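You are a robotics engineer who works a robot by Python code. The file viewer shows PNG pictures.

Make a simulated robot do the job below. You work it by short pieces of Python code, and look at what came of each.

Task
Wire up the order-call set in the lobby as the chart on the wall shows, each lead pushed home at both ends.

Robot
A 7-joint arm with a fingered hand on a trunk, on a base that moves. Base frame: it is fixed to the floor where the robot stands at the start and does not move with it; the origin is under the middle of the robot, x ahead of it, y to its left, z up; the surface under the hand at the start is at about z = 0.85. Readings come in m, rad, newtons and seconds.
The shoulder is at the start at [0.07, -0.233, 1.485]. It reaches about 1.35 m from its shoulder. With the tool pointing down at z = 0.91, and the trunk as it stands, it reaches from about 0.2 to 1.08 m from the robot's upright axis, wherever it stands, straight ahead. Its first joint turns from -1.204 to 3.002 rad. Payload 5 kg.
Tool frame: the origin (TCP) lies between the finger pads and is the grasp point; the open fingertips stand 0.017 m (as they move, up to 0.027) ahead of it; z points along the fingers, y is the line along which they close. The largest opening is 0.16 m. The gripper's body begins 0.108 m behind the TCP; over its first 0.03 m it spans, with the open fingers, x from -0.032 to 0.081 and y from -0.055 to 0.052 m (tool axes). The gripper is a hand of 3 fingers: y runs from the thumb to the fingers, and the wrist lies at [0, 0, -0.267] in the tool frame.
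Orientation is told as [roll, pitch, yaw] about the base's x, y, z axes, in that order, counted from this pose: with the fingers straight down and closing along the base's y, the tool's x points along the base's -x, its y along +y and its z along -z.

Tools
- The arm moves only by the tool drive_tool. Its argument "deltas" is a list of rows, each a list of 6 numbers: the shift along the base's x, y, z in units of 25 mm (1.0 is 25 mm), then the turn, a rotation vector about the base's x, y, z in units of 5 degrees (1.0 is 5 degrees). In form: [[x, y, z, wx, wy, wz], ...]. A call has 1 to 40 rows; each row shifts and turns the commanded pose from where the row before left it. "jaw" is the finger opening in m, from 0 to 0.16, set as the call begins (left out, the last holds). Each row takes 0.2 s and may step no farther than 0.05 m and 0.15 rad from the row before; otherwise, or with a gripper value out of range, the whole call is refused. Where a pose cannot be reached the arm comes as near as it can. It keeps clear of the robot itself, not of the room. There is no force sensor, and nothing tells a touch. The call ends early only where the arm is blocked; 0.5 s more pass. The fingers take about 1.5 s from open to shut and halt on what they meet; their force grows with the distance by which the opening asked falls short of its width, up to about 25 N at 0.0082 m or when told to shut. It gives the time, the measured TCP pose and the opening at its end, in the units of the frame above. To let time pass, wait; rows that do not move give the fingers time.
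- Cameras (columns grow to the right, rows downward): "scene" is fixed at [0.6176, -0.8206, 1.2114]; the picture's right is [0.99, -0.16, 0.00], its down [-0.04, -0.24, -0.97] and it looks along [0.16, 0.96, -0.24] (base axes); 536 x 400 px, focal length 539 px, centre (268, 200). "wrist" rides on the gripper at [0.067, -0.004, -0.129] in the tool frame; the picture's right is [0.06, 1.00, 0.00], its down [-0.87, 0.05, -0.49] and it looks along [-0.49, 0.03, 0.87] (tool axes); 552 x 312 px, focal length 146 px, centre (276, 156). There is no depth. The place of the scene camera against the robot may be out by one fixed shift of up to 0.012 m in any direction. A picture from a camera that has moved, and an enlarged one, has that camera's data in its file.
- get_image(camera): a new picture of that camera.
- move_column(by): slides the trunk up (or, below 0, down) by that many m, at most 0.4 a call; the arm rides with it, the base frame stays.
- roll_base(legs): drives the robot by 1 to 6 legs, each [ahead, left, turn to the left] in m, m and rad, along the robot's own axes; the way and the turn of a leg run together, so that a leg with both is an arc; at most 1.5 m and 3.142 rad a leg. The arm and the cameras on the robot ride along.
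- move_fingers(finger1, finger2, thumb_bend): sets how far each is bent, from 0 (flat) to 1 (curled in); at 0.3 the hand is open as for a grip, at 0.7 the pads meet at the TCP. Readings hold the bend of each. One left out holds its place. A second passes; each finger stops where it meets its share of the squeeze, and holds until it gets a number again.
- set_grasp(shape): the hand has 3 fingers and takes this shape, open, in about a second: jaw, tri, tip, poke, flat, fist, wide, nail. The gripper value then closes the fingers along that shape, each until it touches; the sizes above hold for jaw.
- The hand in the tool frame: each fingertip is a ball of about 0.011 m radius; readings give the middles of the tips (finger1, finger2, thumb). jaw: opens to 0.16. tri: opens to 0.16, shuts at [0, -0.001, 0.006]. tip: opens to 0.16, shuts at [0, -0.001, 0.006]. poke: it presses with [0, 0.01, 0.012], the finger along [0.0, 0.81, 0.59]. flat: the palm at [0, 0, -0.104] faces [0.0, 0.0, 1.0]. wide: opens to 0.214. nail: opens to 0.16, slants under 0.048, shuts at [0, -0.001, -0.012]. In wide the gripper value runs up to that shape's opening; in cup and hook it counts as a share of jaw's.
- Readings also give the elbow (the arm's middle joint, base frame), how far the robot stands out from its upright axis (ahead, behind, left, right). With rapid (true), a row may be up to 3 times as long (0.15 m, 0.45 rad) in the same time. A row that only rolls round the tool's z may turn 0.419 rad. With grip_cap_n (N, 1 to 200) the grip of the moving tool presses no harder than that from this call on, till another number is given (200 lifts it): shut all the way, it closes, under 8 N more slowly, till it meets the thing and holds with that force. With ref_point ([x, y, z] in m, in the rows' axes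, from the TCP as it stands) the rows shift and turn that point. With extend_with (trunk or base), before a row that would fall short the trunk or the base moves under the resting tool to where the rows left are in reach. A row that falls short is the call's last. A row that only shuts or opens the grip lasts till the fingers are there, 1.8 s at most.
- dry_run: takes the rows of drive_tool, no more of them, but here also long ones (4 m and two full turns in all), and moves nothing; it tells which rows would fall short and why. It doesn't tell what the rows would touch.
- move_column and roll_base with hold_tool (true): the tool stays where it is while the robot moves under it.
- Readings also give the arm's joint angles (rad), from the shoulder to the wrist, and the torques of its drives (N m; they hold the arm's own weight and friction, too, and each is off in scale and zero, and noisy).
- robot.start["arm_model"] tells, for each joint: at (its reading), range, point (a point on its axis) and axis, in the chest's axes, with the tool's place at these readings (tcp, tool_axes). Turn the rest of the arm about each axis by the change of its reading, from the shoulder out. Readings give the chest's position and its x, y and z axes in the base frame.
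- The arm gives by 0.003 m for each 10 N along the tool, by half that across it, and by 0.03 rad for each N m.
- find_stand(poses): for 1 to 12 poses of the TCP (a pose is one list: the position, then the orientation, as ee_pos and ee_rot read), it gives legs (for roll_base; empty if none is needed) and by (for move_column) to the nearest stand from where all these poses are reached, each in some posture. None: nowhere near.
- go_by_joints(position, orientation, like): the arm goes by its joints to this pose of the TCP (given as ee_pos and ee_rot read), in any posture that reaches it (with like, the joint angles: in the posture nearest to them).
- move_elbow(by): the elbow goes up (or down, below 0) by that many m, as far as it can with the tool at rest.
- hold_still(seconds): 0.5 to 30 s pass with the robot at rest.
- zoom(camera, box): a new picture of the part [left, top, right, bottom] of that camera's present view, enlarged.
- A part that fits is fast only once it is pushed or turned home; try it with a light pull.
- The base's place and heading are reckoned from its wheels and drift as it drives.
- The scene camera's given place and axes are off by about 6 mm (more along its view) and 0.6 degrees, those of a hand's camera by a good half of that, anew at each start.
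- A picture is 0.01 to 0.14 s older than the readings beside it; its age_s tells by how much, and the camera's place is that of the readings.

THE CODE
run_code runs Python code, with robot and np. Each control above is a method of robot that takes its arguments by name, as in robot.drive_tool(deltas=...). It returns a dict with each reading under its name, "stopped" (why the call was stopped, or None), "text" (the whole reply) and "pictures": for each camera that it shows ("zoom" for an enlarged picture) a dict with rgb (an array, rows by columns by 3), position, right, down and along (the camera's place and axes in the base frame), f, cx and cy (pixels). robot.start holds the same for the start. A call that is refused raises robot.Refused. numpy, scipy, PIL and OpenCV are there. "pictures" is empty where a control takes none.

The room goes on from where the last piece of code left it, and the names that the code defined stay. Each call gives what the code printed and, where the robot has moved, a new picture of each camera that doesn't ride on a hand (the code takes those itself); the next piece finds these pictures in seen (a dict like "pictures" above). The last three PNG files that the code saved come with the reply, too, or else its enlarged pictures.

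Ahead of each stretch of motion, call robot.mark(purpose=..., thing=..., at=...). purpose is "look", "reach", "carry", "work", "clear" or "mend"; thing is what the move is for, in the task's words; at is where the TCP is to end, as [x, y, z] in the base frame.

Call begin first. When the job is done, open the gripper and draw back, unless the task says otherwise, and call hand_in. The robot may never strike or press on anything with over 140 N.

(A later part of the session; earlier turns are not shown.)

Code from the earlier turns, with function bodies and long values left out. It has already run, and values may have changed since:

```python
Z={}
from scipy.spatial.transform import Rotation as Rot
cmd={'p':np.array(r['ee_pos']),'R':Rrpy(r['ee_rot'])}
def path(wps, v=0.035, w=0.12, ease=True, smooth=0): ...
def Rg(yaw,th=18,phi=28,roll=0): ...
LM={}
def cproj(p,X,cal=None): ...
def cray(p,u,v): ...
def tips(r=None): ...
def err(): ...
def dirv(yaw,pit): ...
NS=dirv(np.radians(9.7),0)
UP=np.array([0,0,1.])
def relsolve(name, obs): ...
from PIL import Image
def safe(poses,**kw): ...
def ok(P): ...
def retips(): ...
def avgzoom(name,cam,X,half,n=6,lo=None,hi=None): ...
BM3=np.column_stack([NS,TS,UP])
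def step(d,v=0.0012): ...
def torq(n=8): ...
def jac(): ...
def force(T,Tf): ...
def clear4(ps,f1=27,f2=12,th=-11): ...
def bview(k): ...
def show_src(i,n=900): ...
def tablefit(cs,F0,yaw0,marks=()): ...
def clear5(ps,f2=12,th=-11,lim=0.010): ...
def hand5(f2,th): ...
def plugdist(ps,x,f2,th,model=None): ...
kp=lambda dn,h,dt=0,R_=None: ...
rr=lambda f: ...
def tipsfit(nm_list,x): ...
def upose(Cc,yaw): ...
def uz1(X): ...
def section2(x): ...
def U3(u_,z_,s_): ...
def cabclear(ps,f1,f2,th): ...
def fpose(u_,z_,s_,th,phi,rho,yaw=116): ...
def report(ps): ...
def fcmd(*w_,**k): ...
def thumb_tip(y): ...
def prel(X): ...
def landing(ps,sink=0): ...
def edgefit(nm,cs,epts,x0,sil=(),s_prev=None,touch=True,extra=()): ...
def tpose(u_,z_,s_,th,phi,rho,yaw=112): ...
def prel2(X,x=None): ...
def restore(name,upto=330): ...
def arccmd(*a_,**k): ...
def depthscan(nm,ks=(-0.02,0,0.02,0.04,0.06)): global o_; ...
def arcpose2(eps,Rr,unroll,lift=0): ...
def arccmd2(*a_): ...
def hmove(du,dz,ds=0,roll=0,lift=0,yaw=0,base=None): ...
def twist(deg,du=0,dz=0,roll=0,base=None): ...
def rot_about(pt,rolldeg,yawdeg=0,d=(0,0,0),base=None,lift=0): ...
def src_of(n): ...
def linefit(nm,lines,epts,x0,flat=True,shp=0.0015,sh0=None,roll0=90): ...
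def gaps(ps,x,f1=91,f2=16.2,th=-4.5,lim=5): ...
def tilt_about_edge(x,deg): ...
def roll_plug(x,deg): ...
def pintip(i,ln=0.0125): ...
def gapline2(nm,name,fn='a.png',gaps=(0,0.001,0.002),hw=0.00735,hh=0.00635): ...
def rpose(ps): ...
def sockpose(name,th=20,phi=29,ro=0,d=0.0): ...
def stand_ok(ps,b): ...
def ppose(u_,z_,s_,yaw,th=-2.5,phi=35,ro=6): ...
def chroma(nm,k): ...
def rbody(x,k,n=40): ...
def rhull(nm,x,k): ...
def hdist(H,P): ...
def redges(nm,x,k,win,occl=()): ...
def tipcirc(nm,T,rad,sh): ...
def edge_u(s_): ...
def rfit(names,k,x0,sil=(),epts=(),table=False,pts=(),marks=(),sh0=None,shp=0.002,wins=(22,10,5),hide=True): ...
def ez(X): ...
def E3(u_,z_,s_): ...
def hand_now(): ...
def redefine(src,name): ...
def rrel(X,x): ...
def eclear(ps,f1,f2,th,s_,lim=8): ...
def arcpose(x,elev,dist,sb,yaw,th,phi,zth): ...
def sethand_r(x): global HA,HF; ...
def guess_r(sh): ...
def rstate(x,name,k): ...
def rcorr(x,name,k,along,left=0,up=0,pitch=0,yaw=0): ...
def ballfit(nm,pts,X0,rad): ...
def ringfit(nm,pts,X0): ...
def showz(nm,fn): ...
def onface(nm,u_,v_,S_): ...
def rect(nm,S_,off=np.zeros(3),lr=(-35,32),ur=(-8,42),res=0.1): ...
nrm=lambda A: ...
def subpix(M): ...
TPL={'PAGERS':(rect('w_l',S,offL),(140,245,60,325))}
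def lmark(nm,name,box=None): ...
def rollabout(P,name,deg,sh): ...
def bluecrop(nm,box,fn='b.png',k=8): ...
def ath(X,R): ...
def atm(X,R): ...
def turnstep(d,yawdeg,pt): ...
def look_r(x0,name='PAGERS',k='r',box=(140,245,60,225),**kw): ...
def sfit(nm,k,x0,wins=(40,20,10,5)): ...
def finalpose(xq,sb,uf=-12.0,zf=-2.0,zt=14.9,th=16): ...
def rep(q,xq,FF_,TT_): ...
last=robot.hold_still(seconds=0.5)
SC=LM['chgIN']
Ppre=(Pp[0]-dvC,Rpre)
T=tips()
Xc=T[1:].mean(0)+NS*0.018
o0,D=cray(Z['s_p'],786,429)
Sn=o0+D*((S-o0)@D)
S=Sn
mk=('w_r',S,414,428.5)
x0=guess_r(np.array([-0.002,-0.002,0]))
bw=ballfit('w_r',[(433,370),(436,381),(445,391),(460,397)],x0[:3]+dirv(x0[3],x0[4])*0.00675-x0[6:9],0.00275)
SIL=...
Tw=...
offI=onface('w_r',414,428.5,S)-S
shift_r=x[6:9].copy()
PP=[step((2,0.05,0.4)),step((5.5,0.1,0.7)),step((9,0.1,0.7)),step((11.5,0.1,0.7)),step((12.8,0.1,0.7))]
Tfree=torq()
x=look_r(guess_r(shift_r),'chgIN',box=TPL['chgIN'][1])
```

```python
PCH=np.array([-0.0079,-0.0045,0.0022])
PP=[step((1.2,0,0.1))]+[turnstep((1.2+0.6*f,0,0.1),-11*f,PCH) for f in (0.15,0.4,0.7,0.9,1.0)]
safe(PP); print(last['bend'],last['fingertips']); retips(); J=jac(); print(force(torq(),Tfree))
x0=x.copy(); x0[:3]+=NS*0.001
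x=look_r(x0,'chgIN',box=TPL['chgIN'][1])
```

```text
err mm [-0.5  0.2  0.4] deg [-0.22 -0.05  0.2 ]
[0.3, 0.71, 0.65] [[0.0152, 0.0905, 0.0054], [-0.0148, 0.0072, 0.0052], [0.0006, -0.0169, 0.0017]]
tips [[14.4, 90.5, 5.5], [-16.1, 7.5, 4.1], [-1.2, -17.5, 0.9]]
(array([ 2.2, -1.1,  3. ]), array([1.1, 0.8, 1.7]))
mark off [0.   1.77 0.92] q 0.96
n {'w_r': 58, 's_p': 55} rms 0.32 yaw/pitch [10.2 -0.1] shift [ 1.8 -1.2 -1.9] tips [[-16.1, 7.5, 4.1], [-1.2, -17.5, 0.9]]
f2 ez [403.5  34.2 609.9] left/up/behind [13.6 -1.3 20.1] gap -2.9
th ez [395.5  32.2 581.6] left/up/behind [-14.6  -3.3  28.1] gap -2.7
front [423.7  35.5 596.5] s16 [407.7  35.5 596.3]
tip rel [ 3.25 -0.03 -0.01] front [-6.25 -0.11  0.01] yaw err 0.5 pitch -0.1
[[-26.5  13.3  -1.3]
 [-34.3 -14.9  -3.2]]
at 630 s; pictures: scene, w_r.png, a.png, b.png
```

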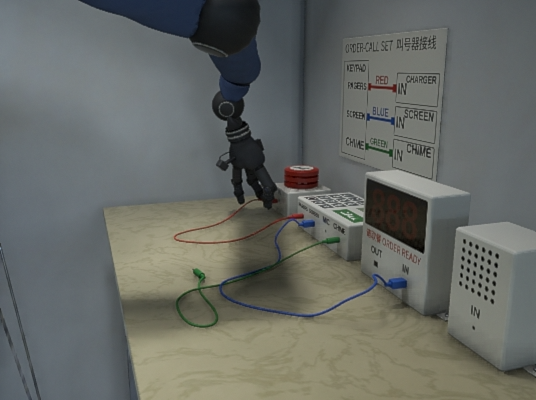

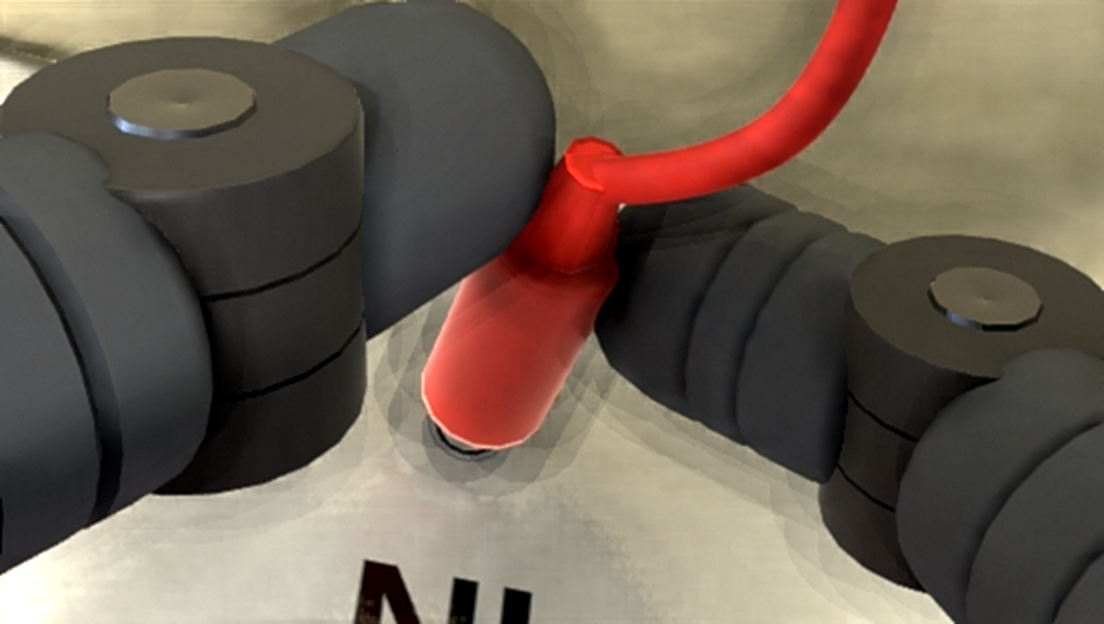

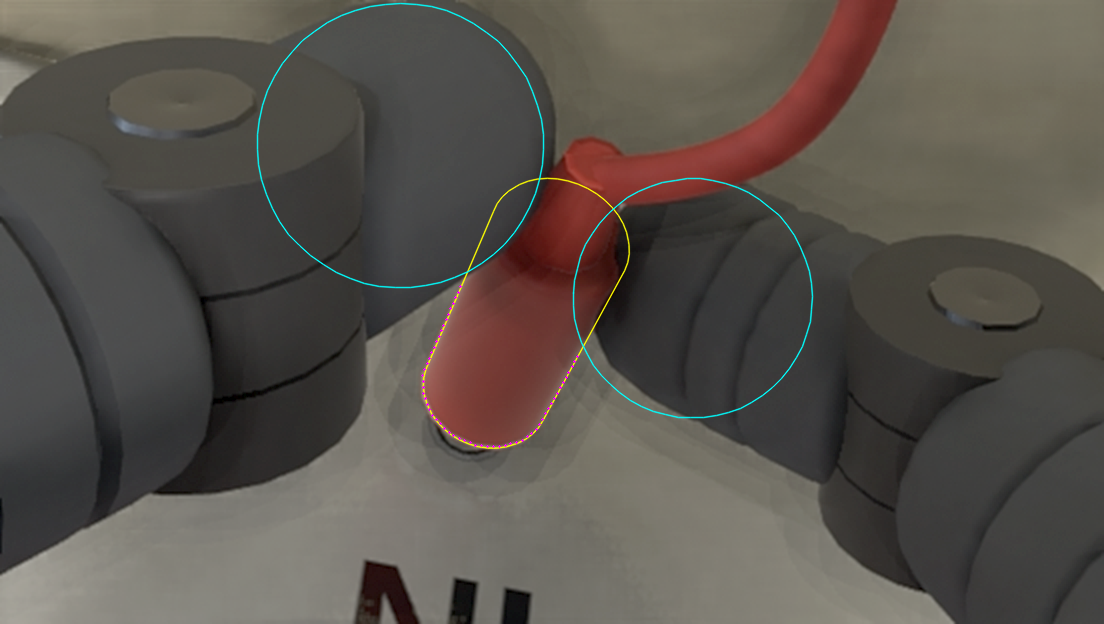

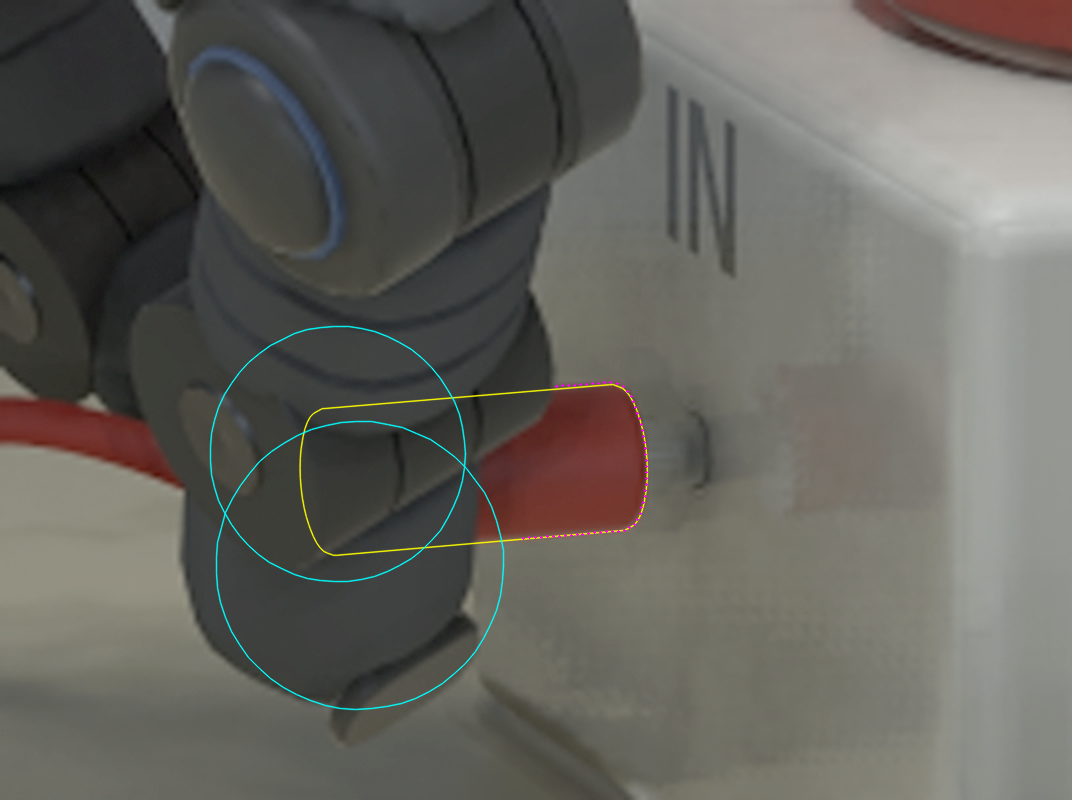

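```python
PP=[turnstep((0.3,0,0),-2.5,PCH),turnstep((0.8,0,0),-5,PCH),turnstep((3,-0.3,0),-5.5,PCH),turnstep((5.5,-0.6,0),-5.5,PCH),turnstep((7,-0.8,0),-5.5,PCH)]
safe(PP); print(last['bend'],last['fingertips']); retips(); J=jac(); print(force(torq(),Tfree))
x0=x.copy(); x0[:3]+=NS*0.002; x0[6:9]=[-0.001,-0.002,0]
x=look_r(x0,'chgIN',box=TPL['chgIN'][1])
```

```text
err mm [ 0.4 -0.6  0.8] deg [-0.16 -0.37 -0.11]
[0.3, 0.68, 0.66] [[0.0152, 0.0905, 0.0054], [-0.015, 0.0143, 0.0087], [-0.0001, -0.0153, 0.0015]]
tips [[14.5, 90.8, 5.5], [-16.0, 13.8, 7.0], [-1.0, -15.1, -0.0]]
(array([-0.8,  1.1,  4.8]), array([1.1, 0.8, 1.7]))
mark off [-0.    0.66  1.19] q 0.94
n {'w_r': 66, 's_p': 45} rms 0.49 yaw/pitch [ 3.3 -1.8] shift [-1.  -1.  -0.5] tips [[-16.0, 13.8, 7.0], [-1.0, -15.1, -0.0]]
f2 ez [412.7  32.  613.8] left/up/behind [15.2 -4.3 15.3] gap -0.7
th ez [401.3  33.7 582.4] left/up/behind [-17.2  -2.9  23.2] gap -0.1
front [426.3  35.9 597. ] s16 [410.4  36.4 598.7]
tip rel [ 5.86 -0.67  0.09] front [-3.58  0.38  0.39] yaw err -6.4 pitch -1.8
[[-17.3  17.2  -3.5]
 [-28.6 -14.2  -1.8]]
at 632 s; pictures: scene, w_r.png, a.png, b.png
```

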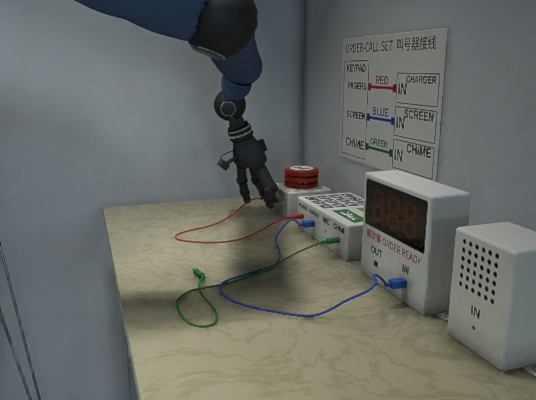

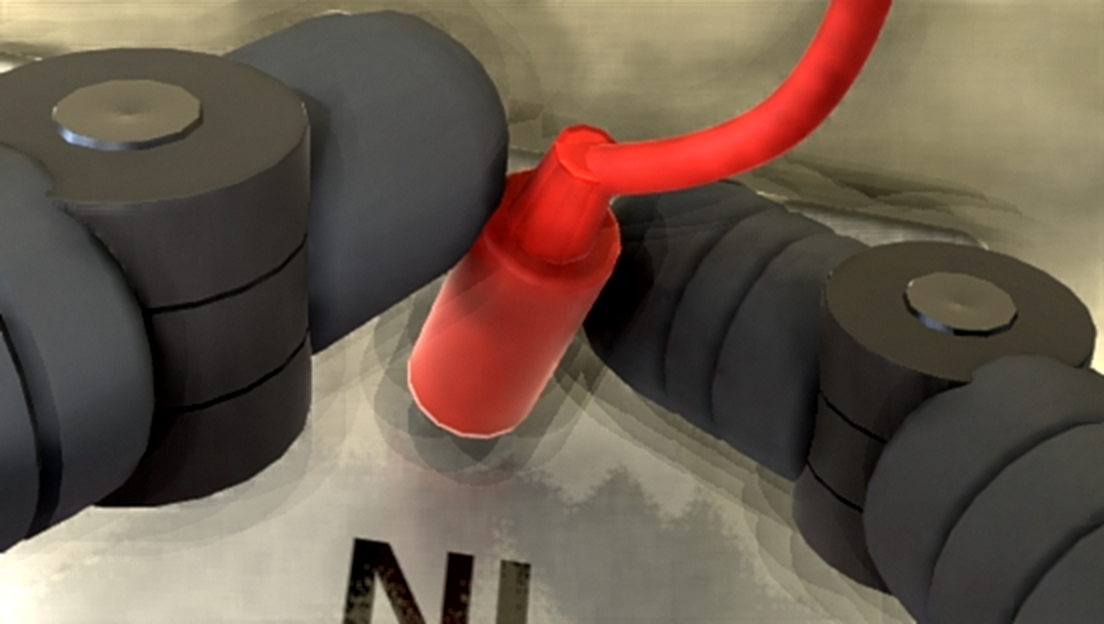

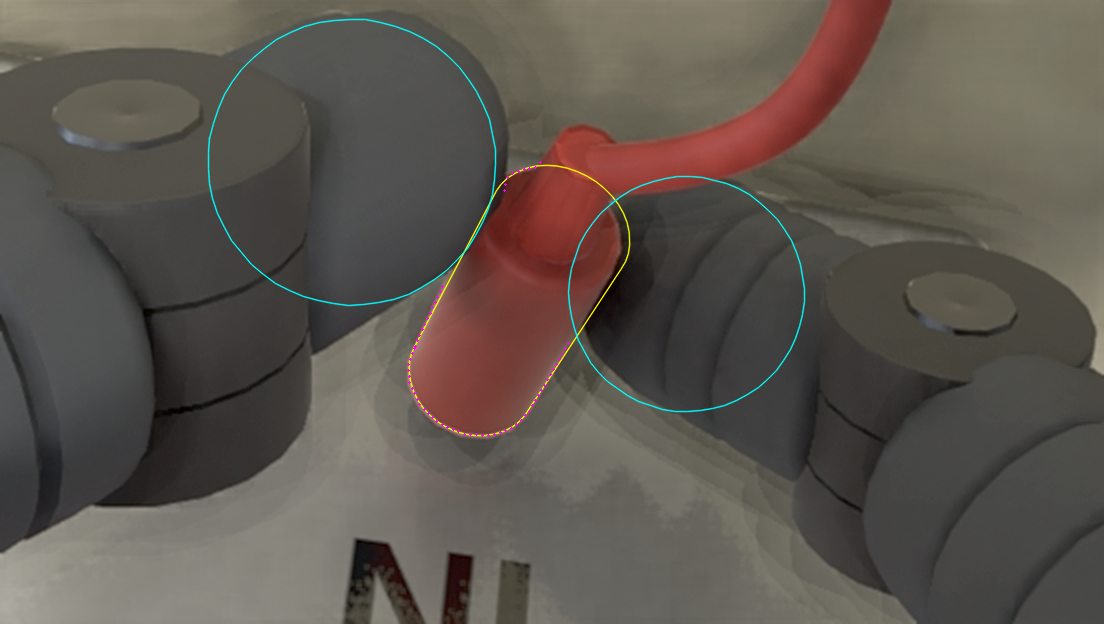

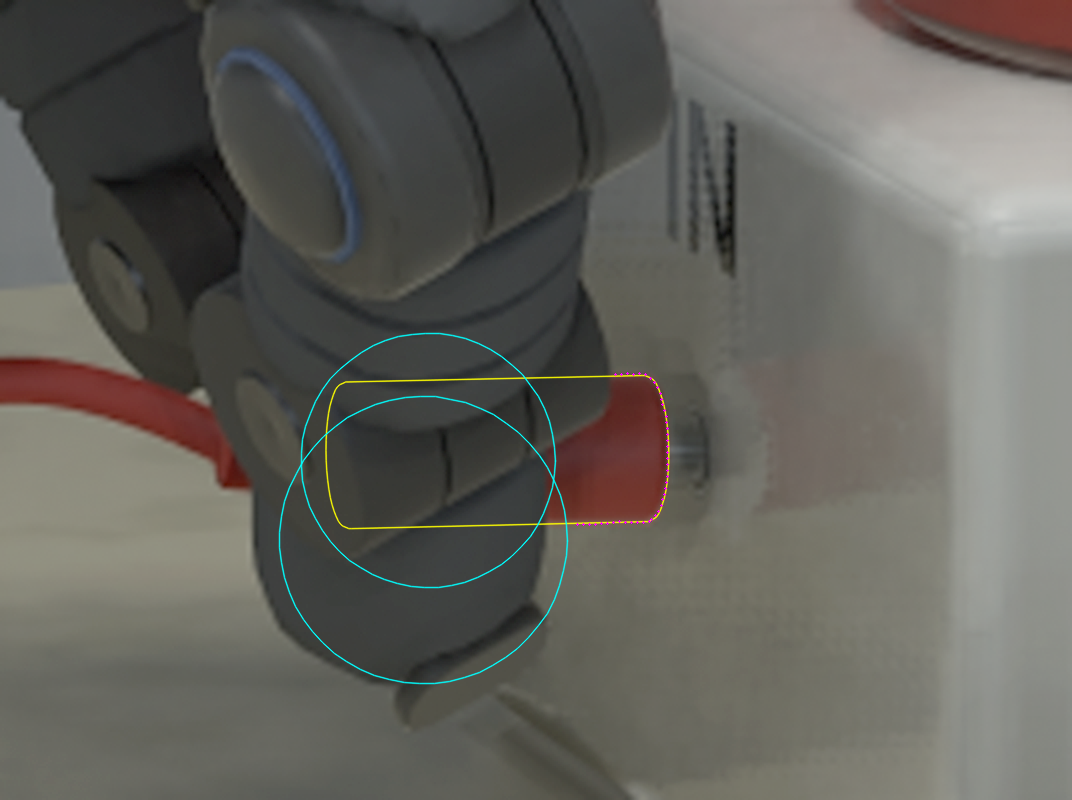

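```python
def tri_curve(wn,wp,sn,sp,sh):
    sp=np.array(sp,float); t=np.linspace(0,len(sp)-1,200); SP=np.column_stack([np.interp(t,range(len(sp)),sp[:,i]) for i in (0,1)]); out=[]
    for q in wp:
        o,D=cray(Z[wn],*q); ds=np.linspace(0.08,0.22,700); X=o+sh+ds[:,None]*D; U=cproj(Z[sn],X); d=np.linalg.norm(U[:,None]-SP[None],axis=2).min(1); out.append((X[d.argmin()],d.min()))
    return out
SIL=[('w_r',2,508,150),('w_r',2,492,85),('w_r',2,440,28),('w_r',2,478,238),('w_r',1,585,325),('w_r',1,602,358),('s_p',2,254,545),('s_p',2,290,637),('s_p',2,380,686),('s_p',2,547,540)]
mk=lmark('w_l','chgIN')
x,Tw,tj=rfit(['w_r','s_p'],'r',x,table=False,wins=(8,5),shp=0.003,sil=SIL,marks=[mk]*4,pts=[('w_r',-0.0353,585,152),('s_p',-0.0353,228,458)]); rstate(x,'chgIN','r')
CB=tri_curve('w_r',[(600,168),(680,165),(760,140),(820,85)],'s_p',[(232,462),(170,420),(100,390),(30,380),(0,382)],x[6:9])
for X,d in CB: print(rrel(X,x),round(d,1))
```

```text
mark off [-0.    0.66  1.19] q 0.94
n {'w_r': 63, 's_p': 49} rms 0.63 yaw/pitch [ 5.4 -2.2] shift [-1.4 -1.1 -0.3] tips [[-15.9, 14.8, 7.3], [0.1, -14.1, 0.3]]
f2 ez [412.1  32.  614.7] left/up/behind [16.4 -4.5 15.3] gap 0.5
th ez [399.7  33.2 583.2] left/up/behind [-15.8  -3.6  25.2] gap -1.4
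front [426.2  35.9 597.1] s16 [410.3  36.5 598.3]
tip rel [ 5.78 -0.19  0.03] front [-3.68  0.52  0.39] yaw err -4.3 pitch -2.2
[ 1.3  0.2 34.4] 13.3
[ 6.7  0.9 37.9] 0.3
[ 9.8  3.9 46.2] 0.4
[11.6  3.6 52.8] 9.0
at 632 s; pictures: a.png, b.png
```

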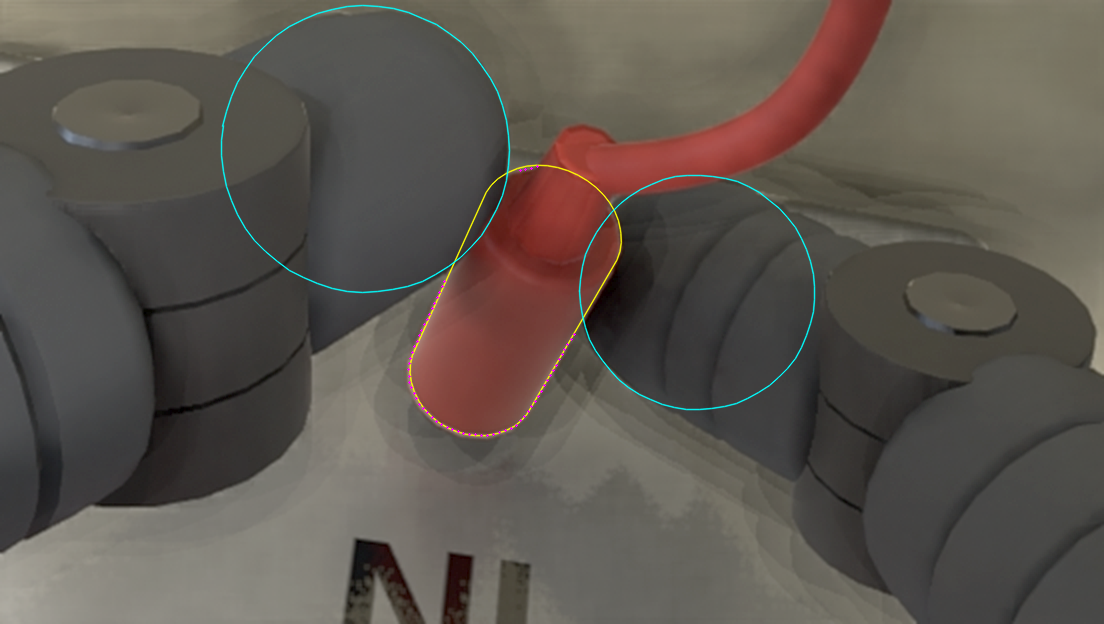

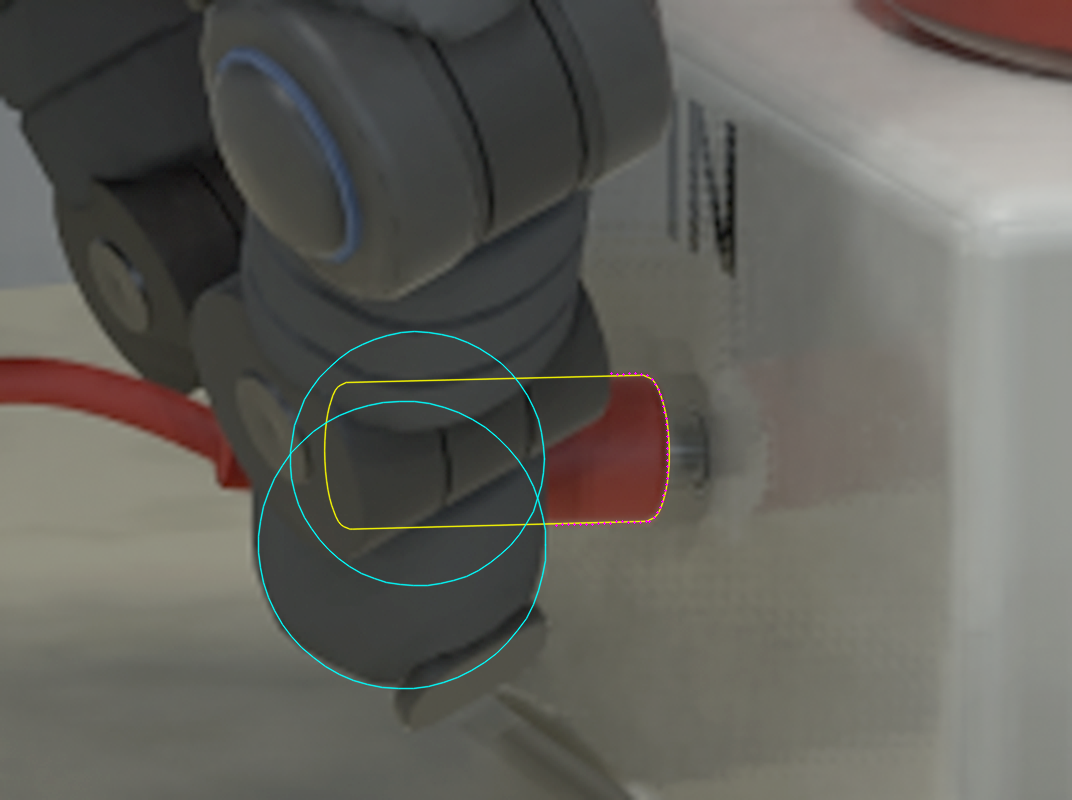

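```python
p,R=hand_now(); off=p+x[6:9]-cmd['p']
RB=Rg(7.7,14,34,4); mid=np.array([-0.0075,0.001,0.0045]); a_=dirv(x[3],np.radians(1.0)); Xt=x[:3]-a_*0.0305
PB=(Xt-RB@mid-off,RB); print(clear4((PB[0]+off,RB),90,20.5,-20.7),clear4((S-NS*0.028-RB@np.array([-0.0075,0.007,0.0045]),RB),90,18,-3))
Xn=cmd['p']+cmd['R']@mid; print((Xn+off-S)@BM3*1000,(Xt-S)@BM3*1000)
Rm=Rot.from_rotvec(Rot.from_matrix(RB@cmd['R'].T).as_rotvec()*0.4).as_matrix()@cmd['R']
Pm=(Xn+0.55*(Xt-off-Xn)-Rm@mid,Rm); PP=path([Pm,PB],v=0.004,w=0.08)
for q in PP: print([rrel(q[0]+off+q[1]@np.array(t)/1000,x).tolist() for t in([-15,22,6],[0,-21.5,3.5])])
print(ok(PP))
```

```text
{'top': (9.2, 'f1N')} {'top': (9.8, 'f1N')}
[-24.2442   2.9679  -3.7452] [-34.0945   2.8042  -0.1397]
[[23.1, -3.8, 19.8], [-22.9, -5.9, 22.4]]
[[23.0, -3.5, 22.7], [-23.1, -4.9, 23.1]]
[[22.7, -3.2, 27.0], [-23.3, -3.5, 24.2]]
[[22.5, -3.2, 30.1], [-23.2, -2.5, 24.0]]
[[22.1, -3.2, 33.2], [-23.0, -1.5, 23.8]]
[[21.7, -3.2, 35.2], [-22.8, -0.8, 23.7]]
[[21.5, -3.2, 36.3], [-22.7, -0.5, 23.6]]
OK
at 632 s; pictures: scene
```

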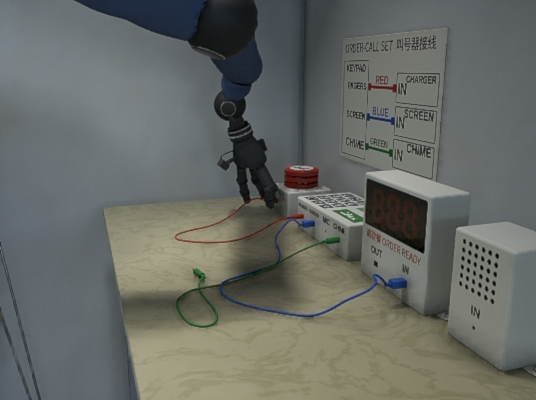

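```python
robot.mark(purpose='work',thing='red plug in charger IN (regrip behind its rim)',at=[float(v) for v in PB[0]])
last=robot.move_fingers(finger2=0.65,thumb_bend=0.645); print(last['fingertips'])
safe(PP); print(last['bend'],last['fingertips']); retips()
x0=x.copy(); x0[4]=0.02
x=look_r(x0,'chgIN',box=TPL['chgIN'][1])
```

```text
[[0.0152, 0.0905, 0.0054], [-0.0143, 0.0214, 0.0064], [-0.0004, -0.023, 0.0043]]
err mm [0.2 0.5 0.5] deg [-0.36  0.02  0.35]
[0.3, 0.65, 0.63] [[0.0152, 0.0905, 0.0054], [-0.0149, 0.0201, 0.006], [0.0003, -0.0246, 0.0039]]
tips [[14.7, 90.3, 5.4], [-15.6, 19.5, 4.9], [-1.0, -24.6, 2.7]]
mark off [-0.    0.1   1.14] q 0.95
n {'w_r': 115, 's_p': 34} rms 0.25 yaw/pitch [ 7.  -2.2] shift [ 0.  -0.1 -1.1] tips [[-15.6, 19.5, 4.9], [-1.0, -24.6, 2.7]]
f2 ez [392.7  35.4 621. ] left/up/behind [22.4 -1.4 34.5] gap 6.0
th ez [402.7  37.7 575.7] left/up/behind [-22.3   1.4  22.2] gap 4.8
front [426.   35.5 597. ] s16 [410.1  36.1 597.8]
tip rel [ 5.59 -0.04 -0.36] front [-3.89  0.41 -0.01] yaw err -2.7 pitch -2.2
[[-37.4  24.4  -0.1]
 [-27.1 -20.8   2.2]]
at 634 s; pictures: scene, w_r.png, a.png, b.png
```

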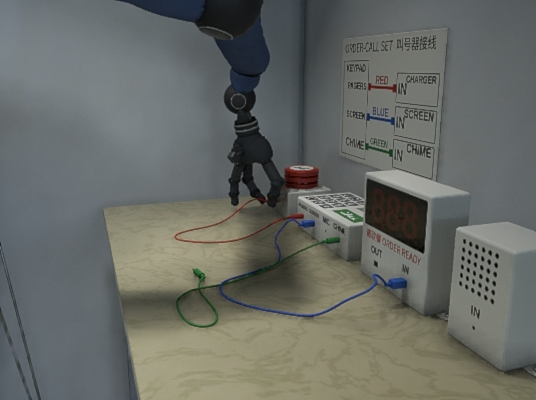

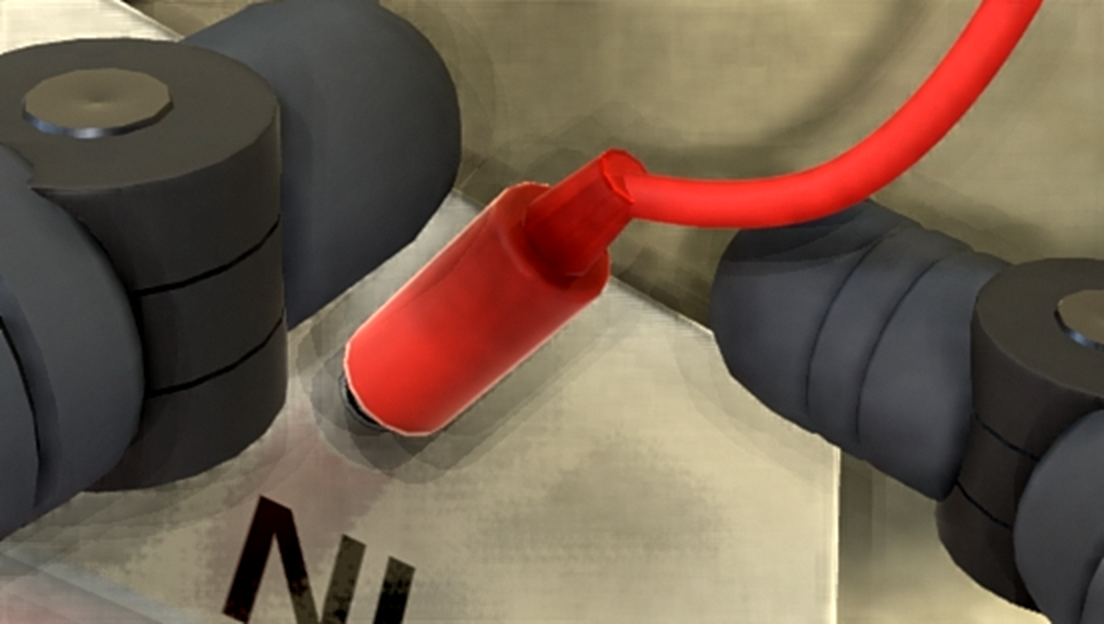

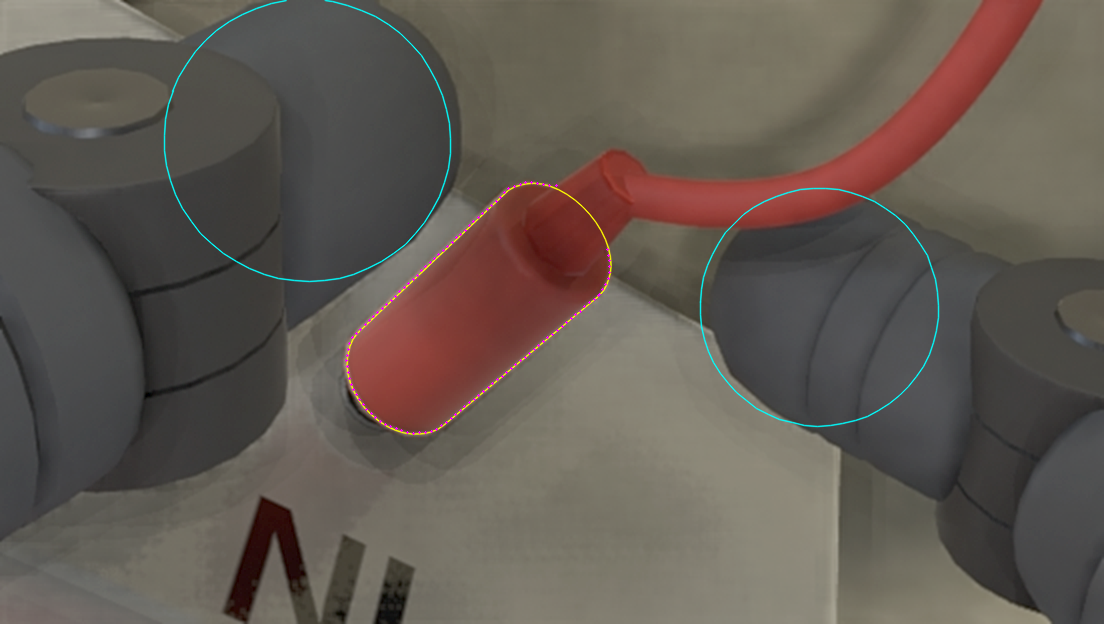

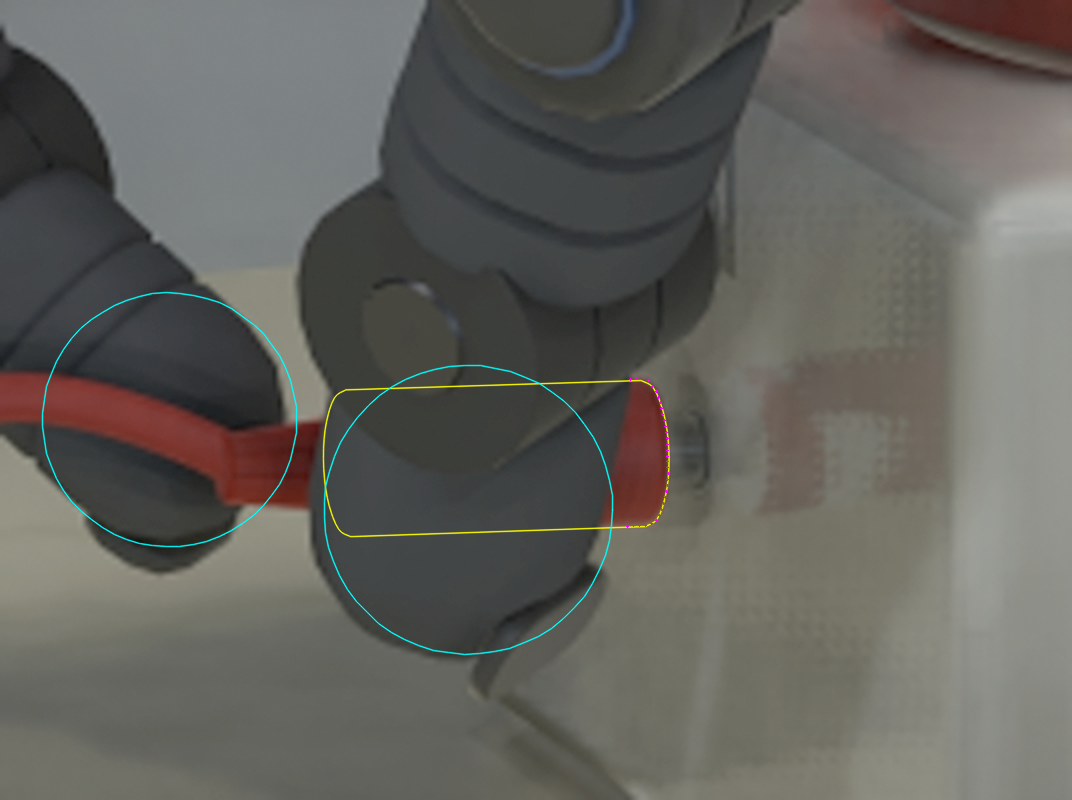

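```python
SIL=[('w_r',2,462,130),('w_r',2,445,60),('w_r',2,400,12),('w_r',2,430,222),('w_r',1,710,312),('w_r',1,728,245),('w_r',1,728,372),('s_p',2,309,520),('s_p',2,350,620),('s_p',2,450,660),('s_p',1,284,412),('s_p',1,255,338),('s_p',1,205,293)]
mk=lmark('w_l','chgIN')
x,Tw,tj=rfit(['w_r','s_p'],'r',x,table=False,wins=(8,5),shp=0.003,sil=SIL,marks=[mk]*4,pts=[('w_r',-0.0353,622,177),('s_p',-0.0353,226,468)]); rstate(x,'chgIN','r')
p,R=hand_now(); off=p+x[6:9]-cmd['p']
for t in ([-15.2,11.5,6],[0,-9.5,2.5]): print(rrel(p+x[6:9]+R@np.array(t)/1000,x))
```

```text
mark off [-0.    0.1   1.14] q 0.95
n {'w_r': 115, 's_p': 36} rms 0.56 yaw/pitch [ 6.8 -1.8] shift [-0.1 -0.2 -1. ] tips [[-15.5, 20.3, 4.4], [-0.3, -23.4, 3.4]]
f2 ez [391.9  35.9 621.5] left/up/behind [22.8 -0.7 35.5] gap 6.3
th ez [401.6  36.9 576.3] left/up/behind [-21.8   0.7  23.3] gap 4.2
front [426.   35.5 597. ] s16 [410.   36.  597.8]
tip rel [ 5.59 -0.09 -0.26] front [-3.9   0.39  0.04] yaw err -2.9 pitch -1.8
[15.5 -1.4 30.3]
[-10.6   0.1  31.5]
at 634 s; pictures: a.png, b.png
```

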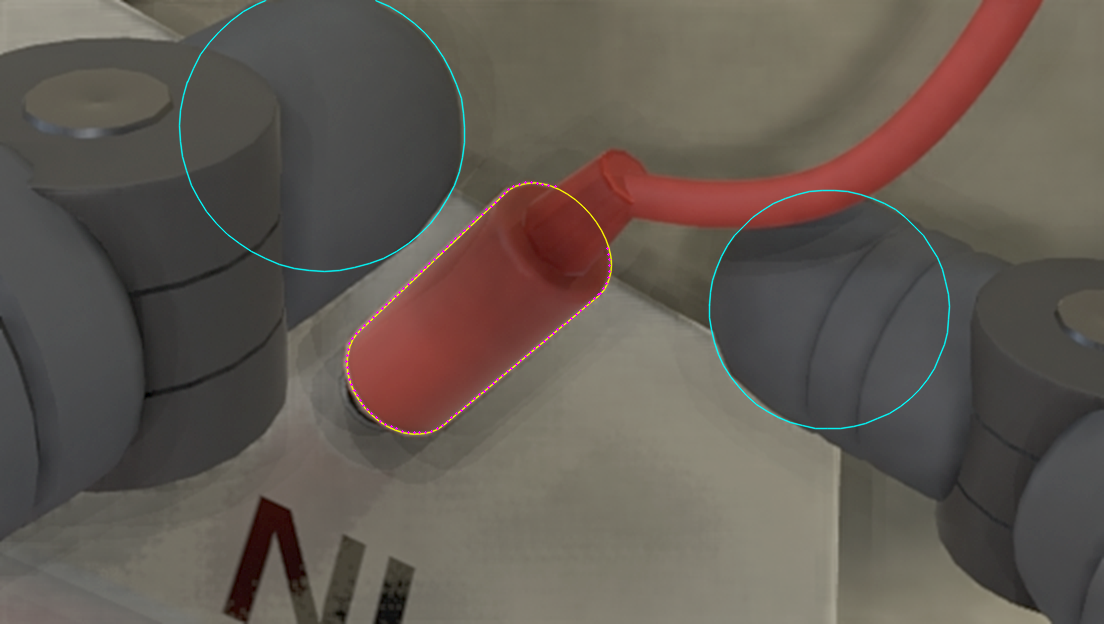

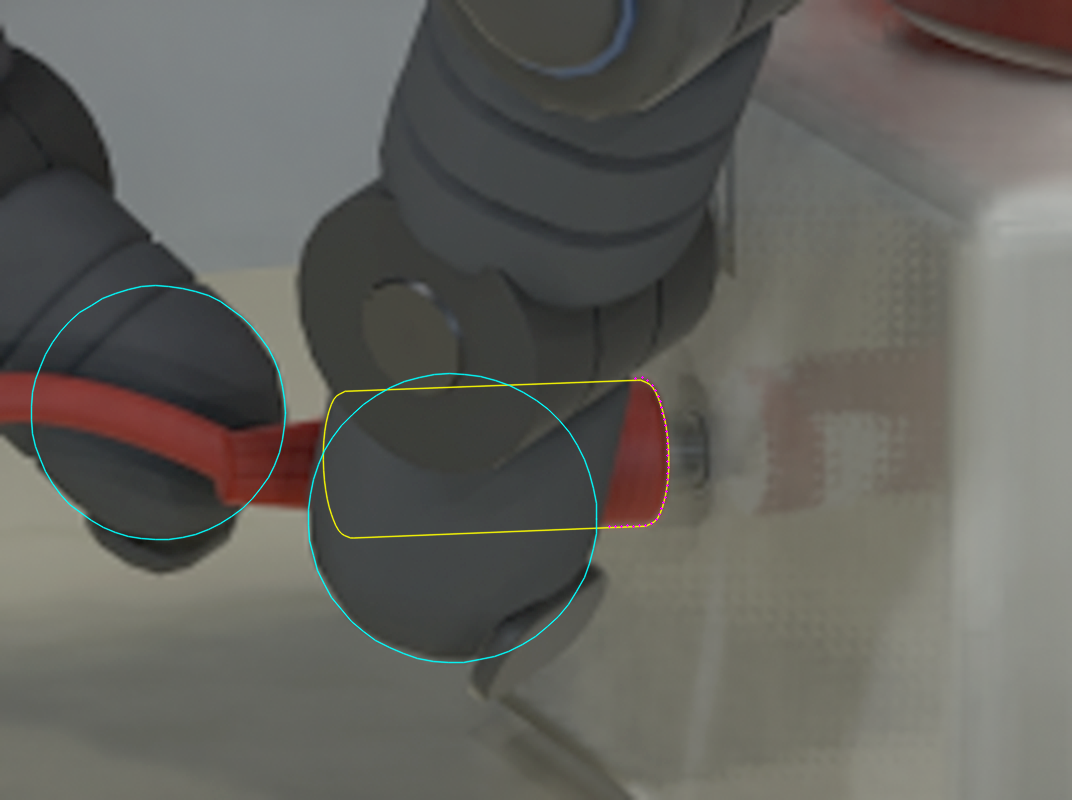

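```python
safe(path([step((-1.0,-2.6,0.4))],v=0.0015))
last=robot.move_fingers(finger2=0.745,thumb_bend=0.74); print(last['bend'],last['fingertips'])
last=robot.hold_still(seconds=0.5); print(last['bend'],last['fingertips'],err()*1000); retips(); J=jac(); print(force(torq(),Tfree))
x=look_r(x,'chgIN',box=TPL['chgIN'][1])
```

```text
err mm [ 1.1 -0.   1.9] deg [-0.24 -0.03  0.19]
[0.3, 0.7, 0.71] [[0.0152, 0.0905, 0.0054], [-0.0145, 0.013, 0.0042], [0.0001, -0.0028, 0.0021]]
[0.3, 0.7, 0.75] [[0.0152, 0.0905, 0.0054], [-0.0145, 0.013, 0.0042], [-0.0001, 0.0005, 0.0001]] [ 1.1412 -0.3306  1.4694]
tips [[14.7, 90.3, 5.4], [-15.7, 12.6, 3.0], [-0.7, -0.5, -1.1]]
(array([-3.4,  1. ,  1.6]), array([0.9, 0.7, 1.7]))
mark off [0.   2.09 1.01] q 0.92
n {'w_r': 0, 's_p': 119} rms 0.33 yaw/pitch [0.9 2.9] shift [ 0.6 -1.9 -1.2] tips [[-15.7, 12.6, 3.0], [-0.7, -0.5, -1.1]]
f2 ez [394.9  38.8 610.7] left/up/behind [30.9 -0.5 28.3] gap 14.5
th ez [388.2  40.4 591.5] left/up/behind [11.   1.2 31.8] gap -6.5
front [417.8  40.8 575.8] s16 [402.1  40.  578.2]
tip rel [ -2.54 -22.25   5.81] front [-11.92 -20.79   5.32] yaw err -8.8 pitch 2.9
[[-35.   14.1   3.3]
 [-41.6  -5.    4.9]]
at 637 s; pictures: scene, w_r.png, a.png, b.png
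```

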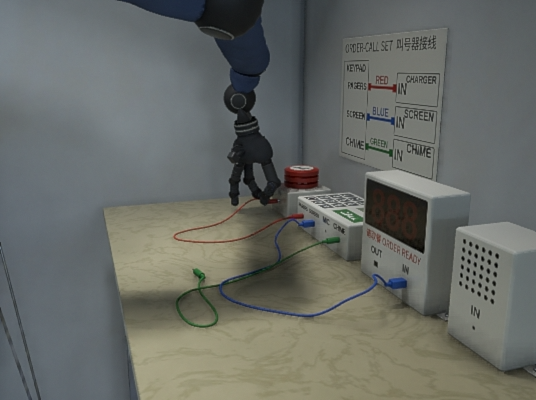

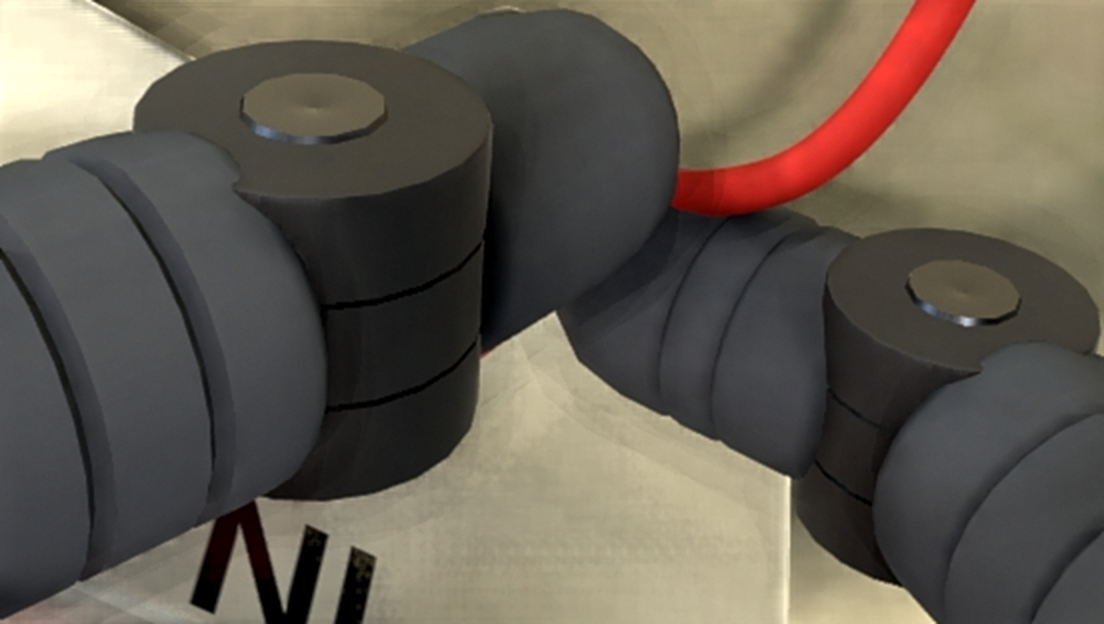

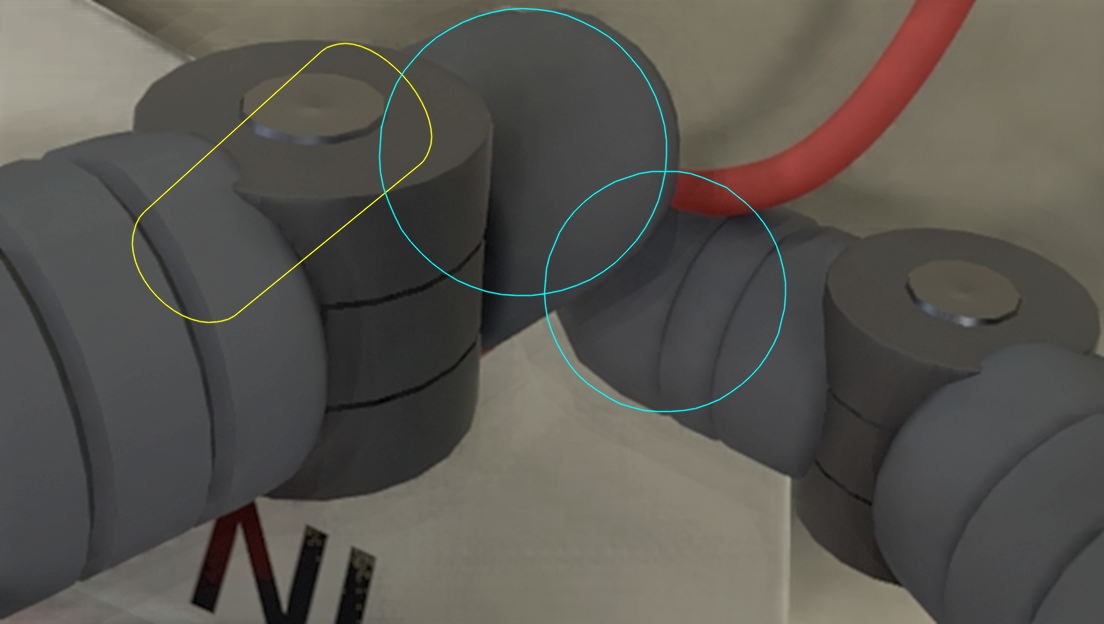

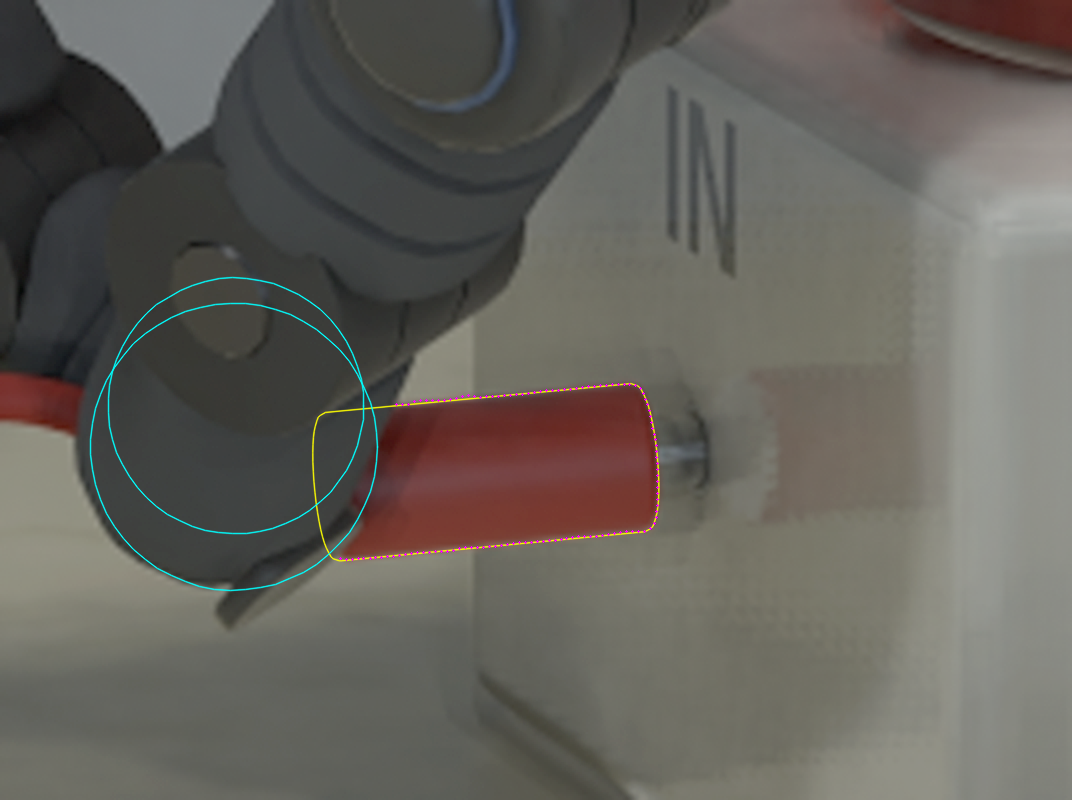

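```python
robot.mark(purpose='mend',thing='red plug in charger IN (regrip behind its rim)',at=[float(v) for v in cmd['p']])
last=robot.move_fingers(finger2=0.665,thumb_bend=0.66); print(last['bend'],last['fingertips']); retips()
x0=np.r_[S-NS*0.0042,np.radians(3),np.radians(2.5),0,-0.0005,-0.001,-0.0005]
x=look_r(x0,'chgIN',box=TPL['chgIN'][1])
```

```text
[0.3, 0.66, 0.66] [[0.0152, 0.0905, 0.0054], [-0.0145, 0.0189, 0.0062], [-0.0002, -0.0211, 0.0052]]
tips [[14.7, 90.3, 5.4], [-15.6, 18.6, 5.0], [-0.8, -21.5, 3.8]]
mark off [-0.    2.01  1.01] q 0.98
n {'w_r': 115, 's_p': 40} rms 0.33 yaw/pitch [6.2 1.7] shift [ 1.  -1.6 -1.5] tips [[-15.6, 18.6, 5.0], [-0.8, -21.5, 3.8]]
f2 ez [392.4  36.2 617. ] left/up/behind [17.8  2.3 34.2] gap 1.5
th ez [400.5  37.1 575. ] left/up/behind [-23.6   2.9  23.4] gap 6.1
front [425.5  35.  597.2] s16 [409.5  34.5 598.1]
tip rel [ 5.06 -0.03 -0.24] front [-4.42  0.55 -0.52] yaw err -3.5 pitch 1.7
[[-37.5  20.4   0.8]
 [-29.3 -21.5   1.6]]
at 638 s; pictures: scene, w_r.png, a.png, b.png
```

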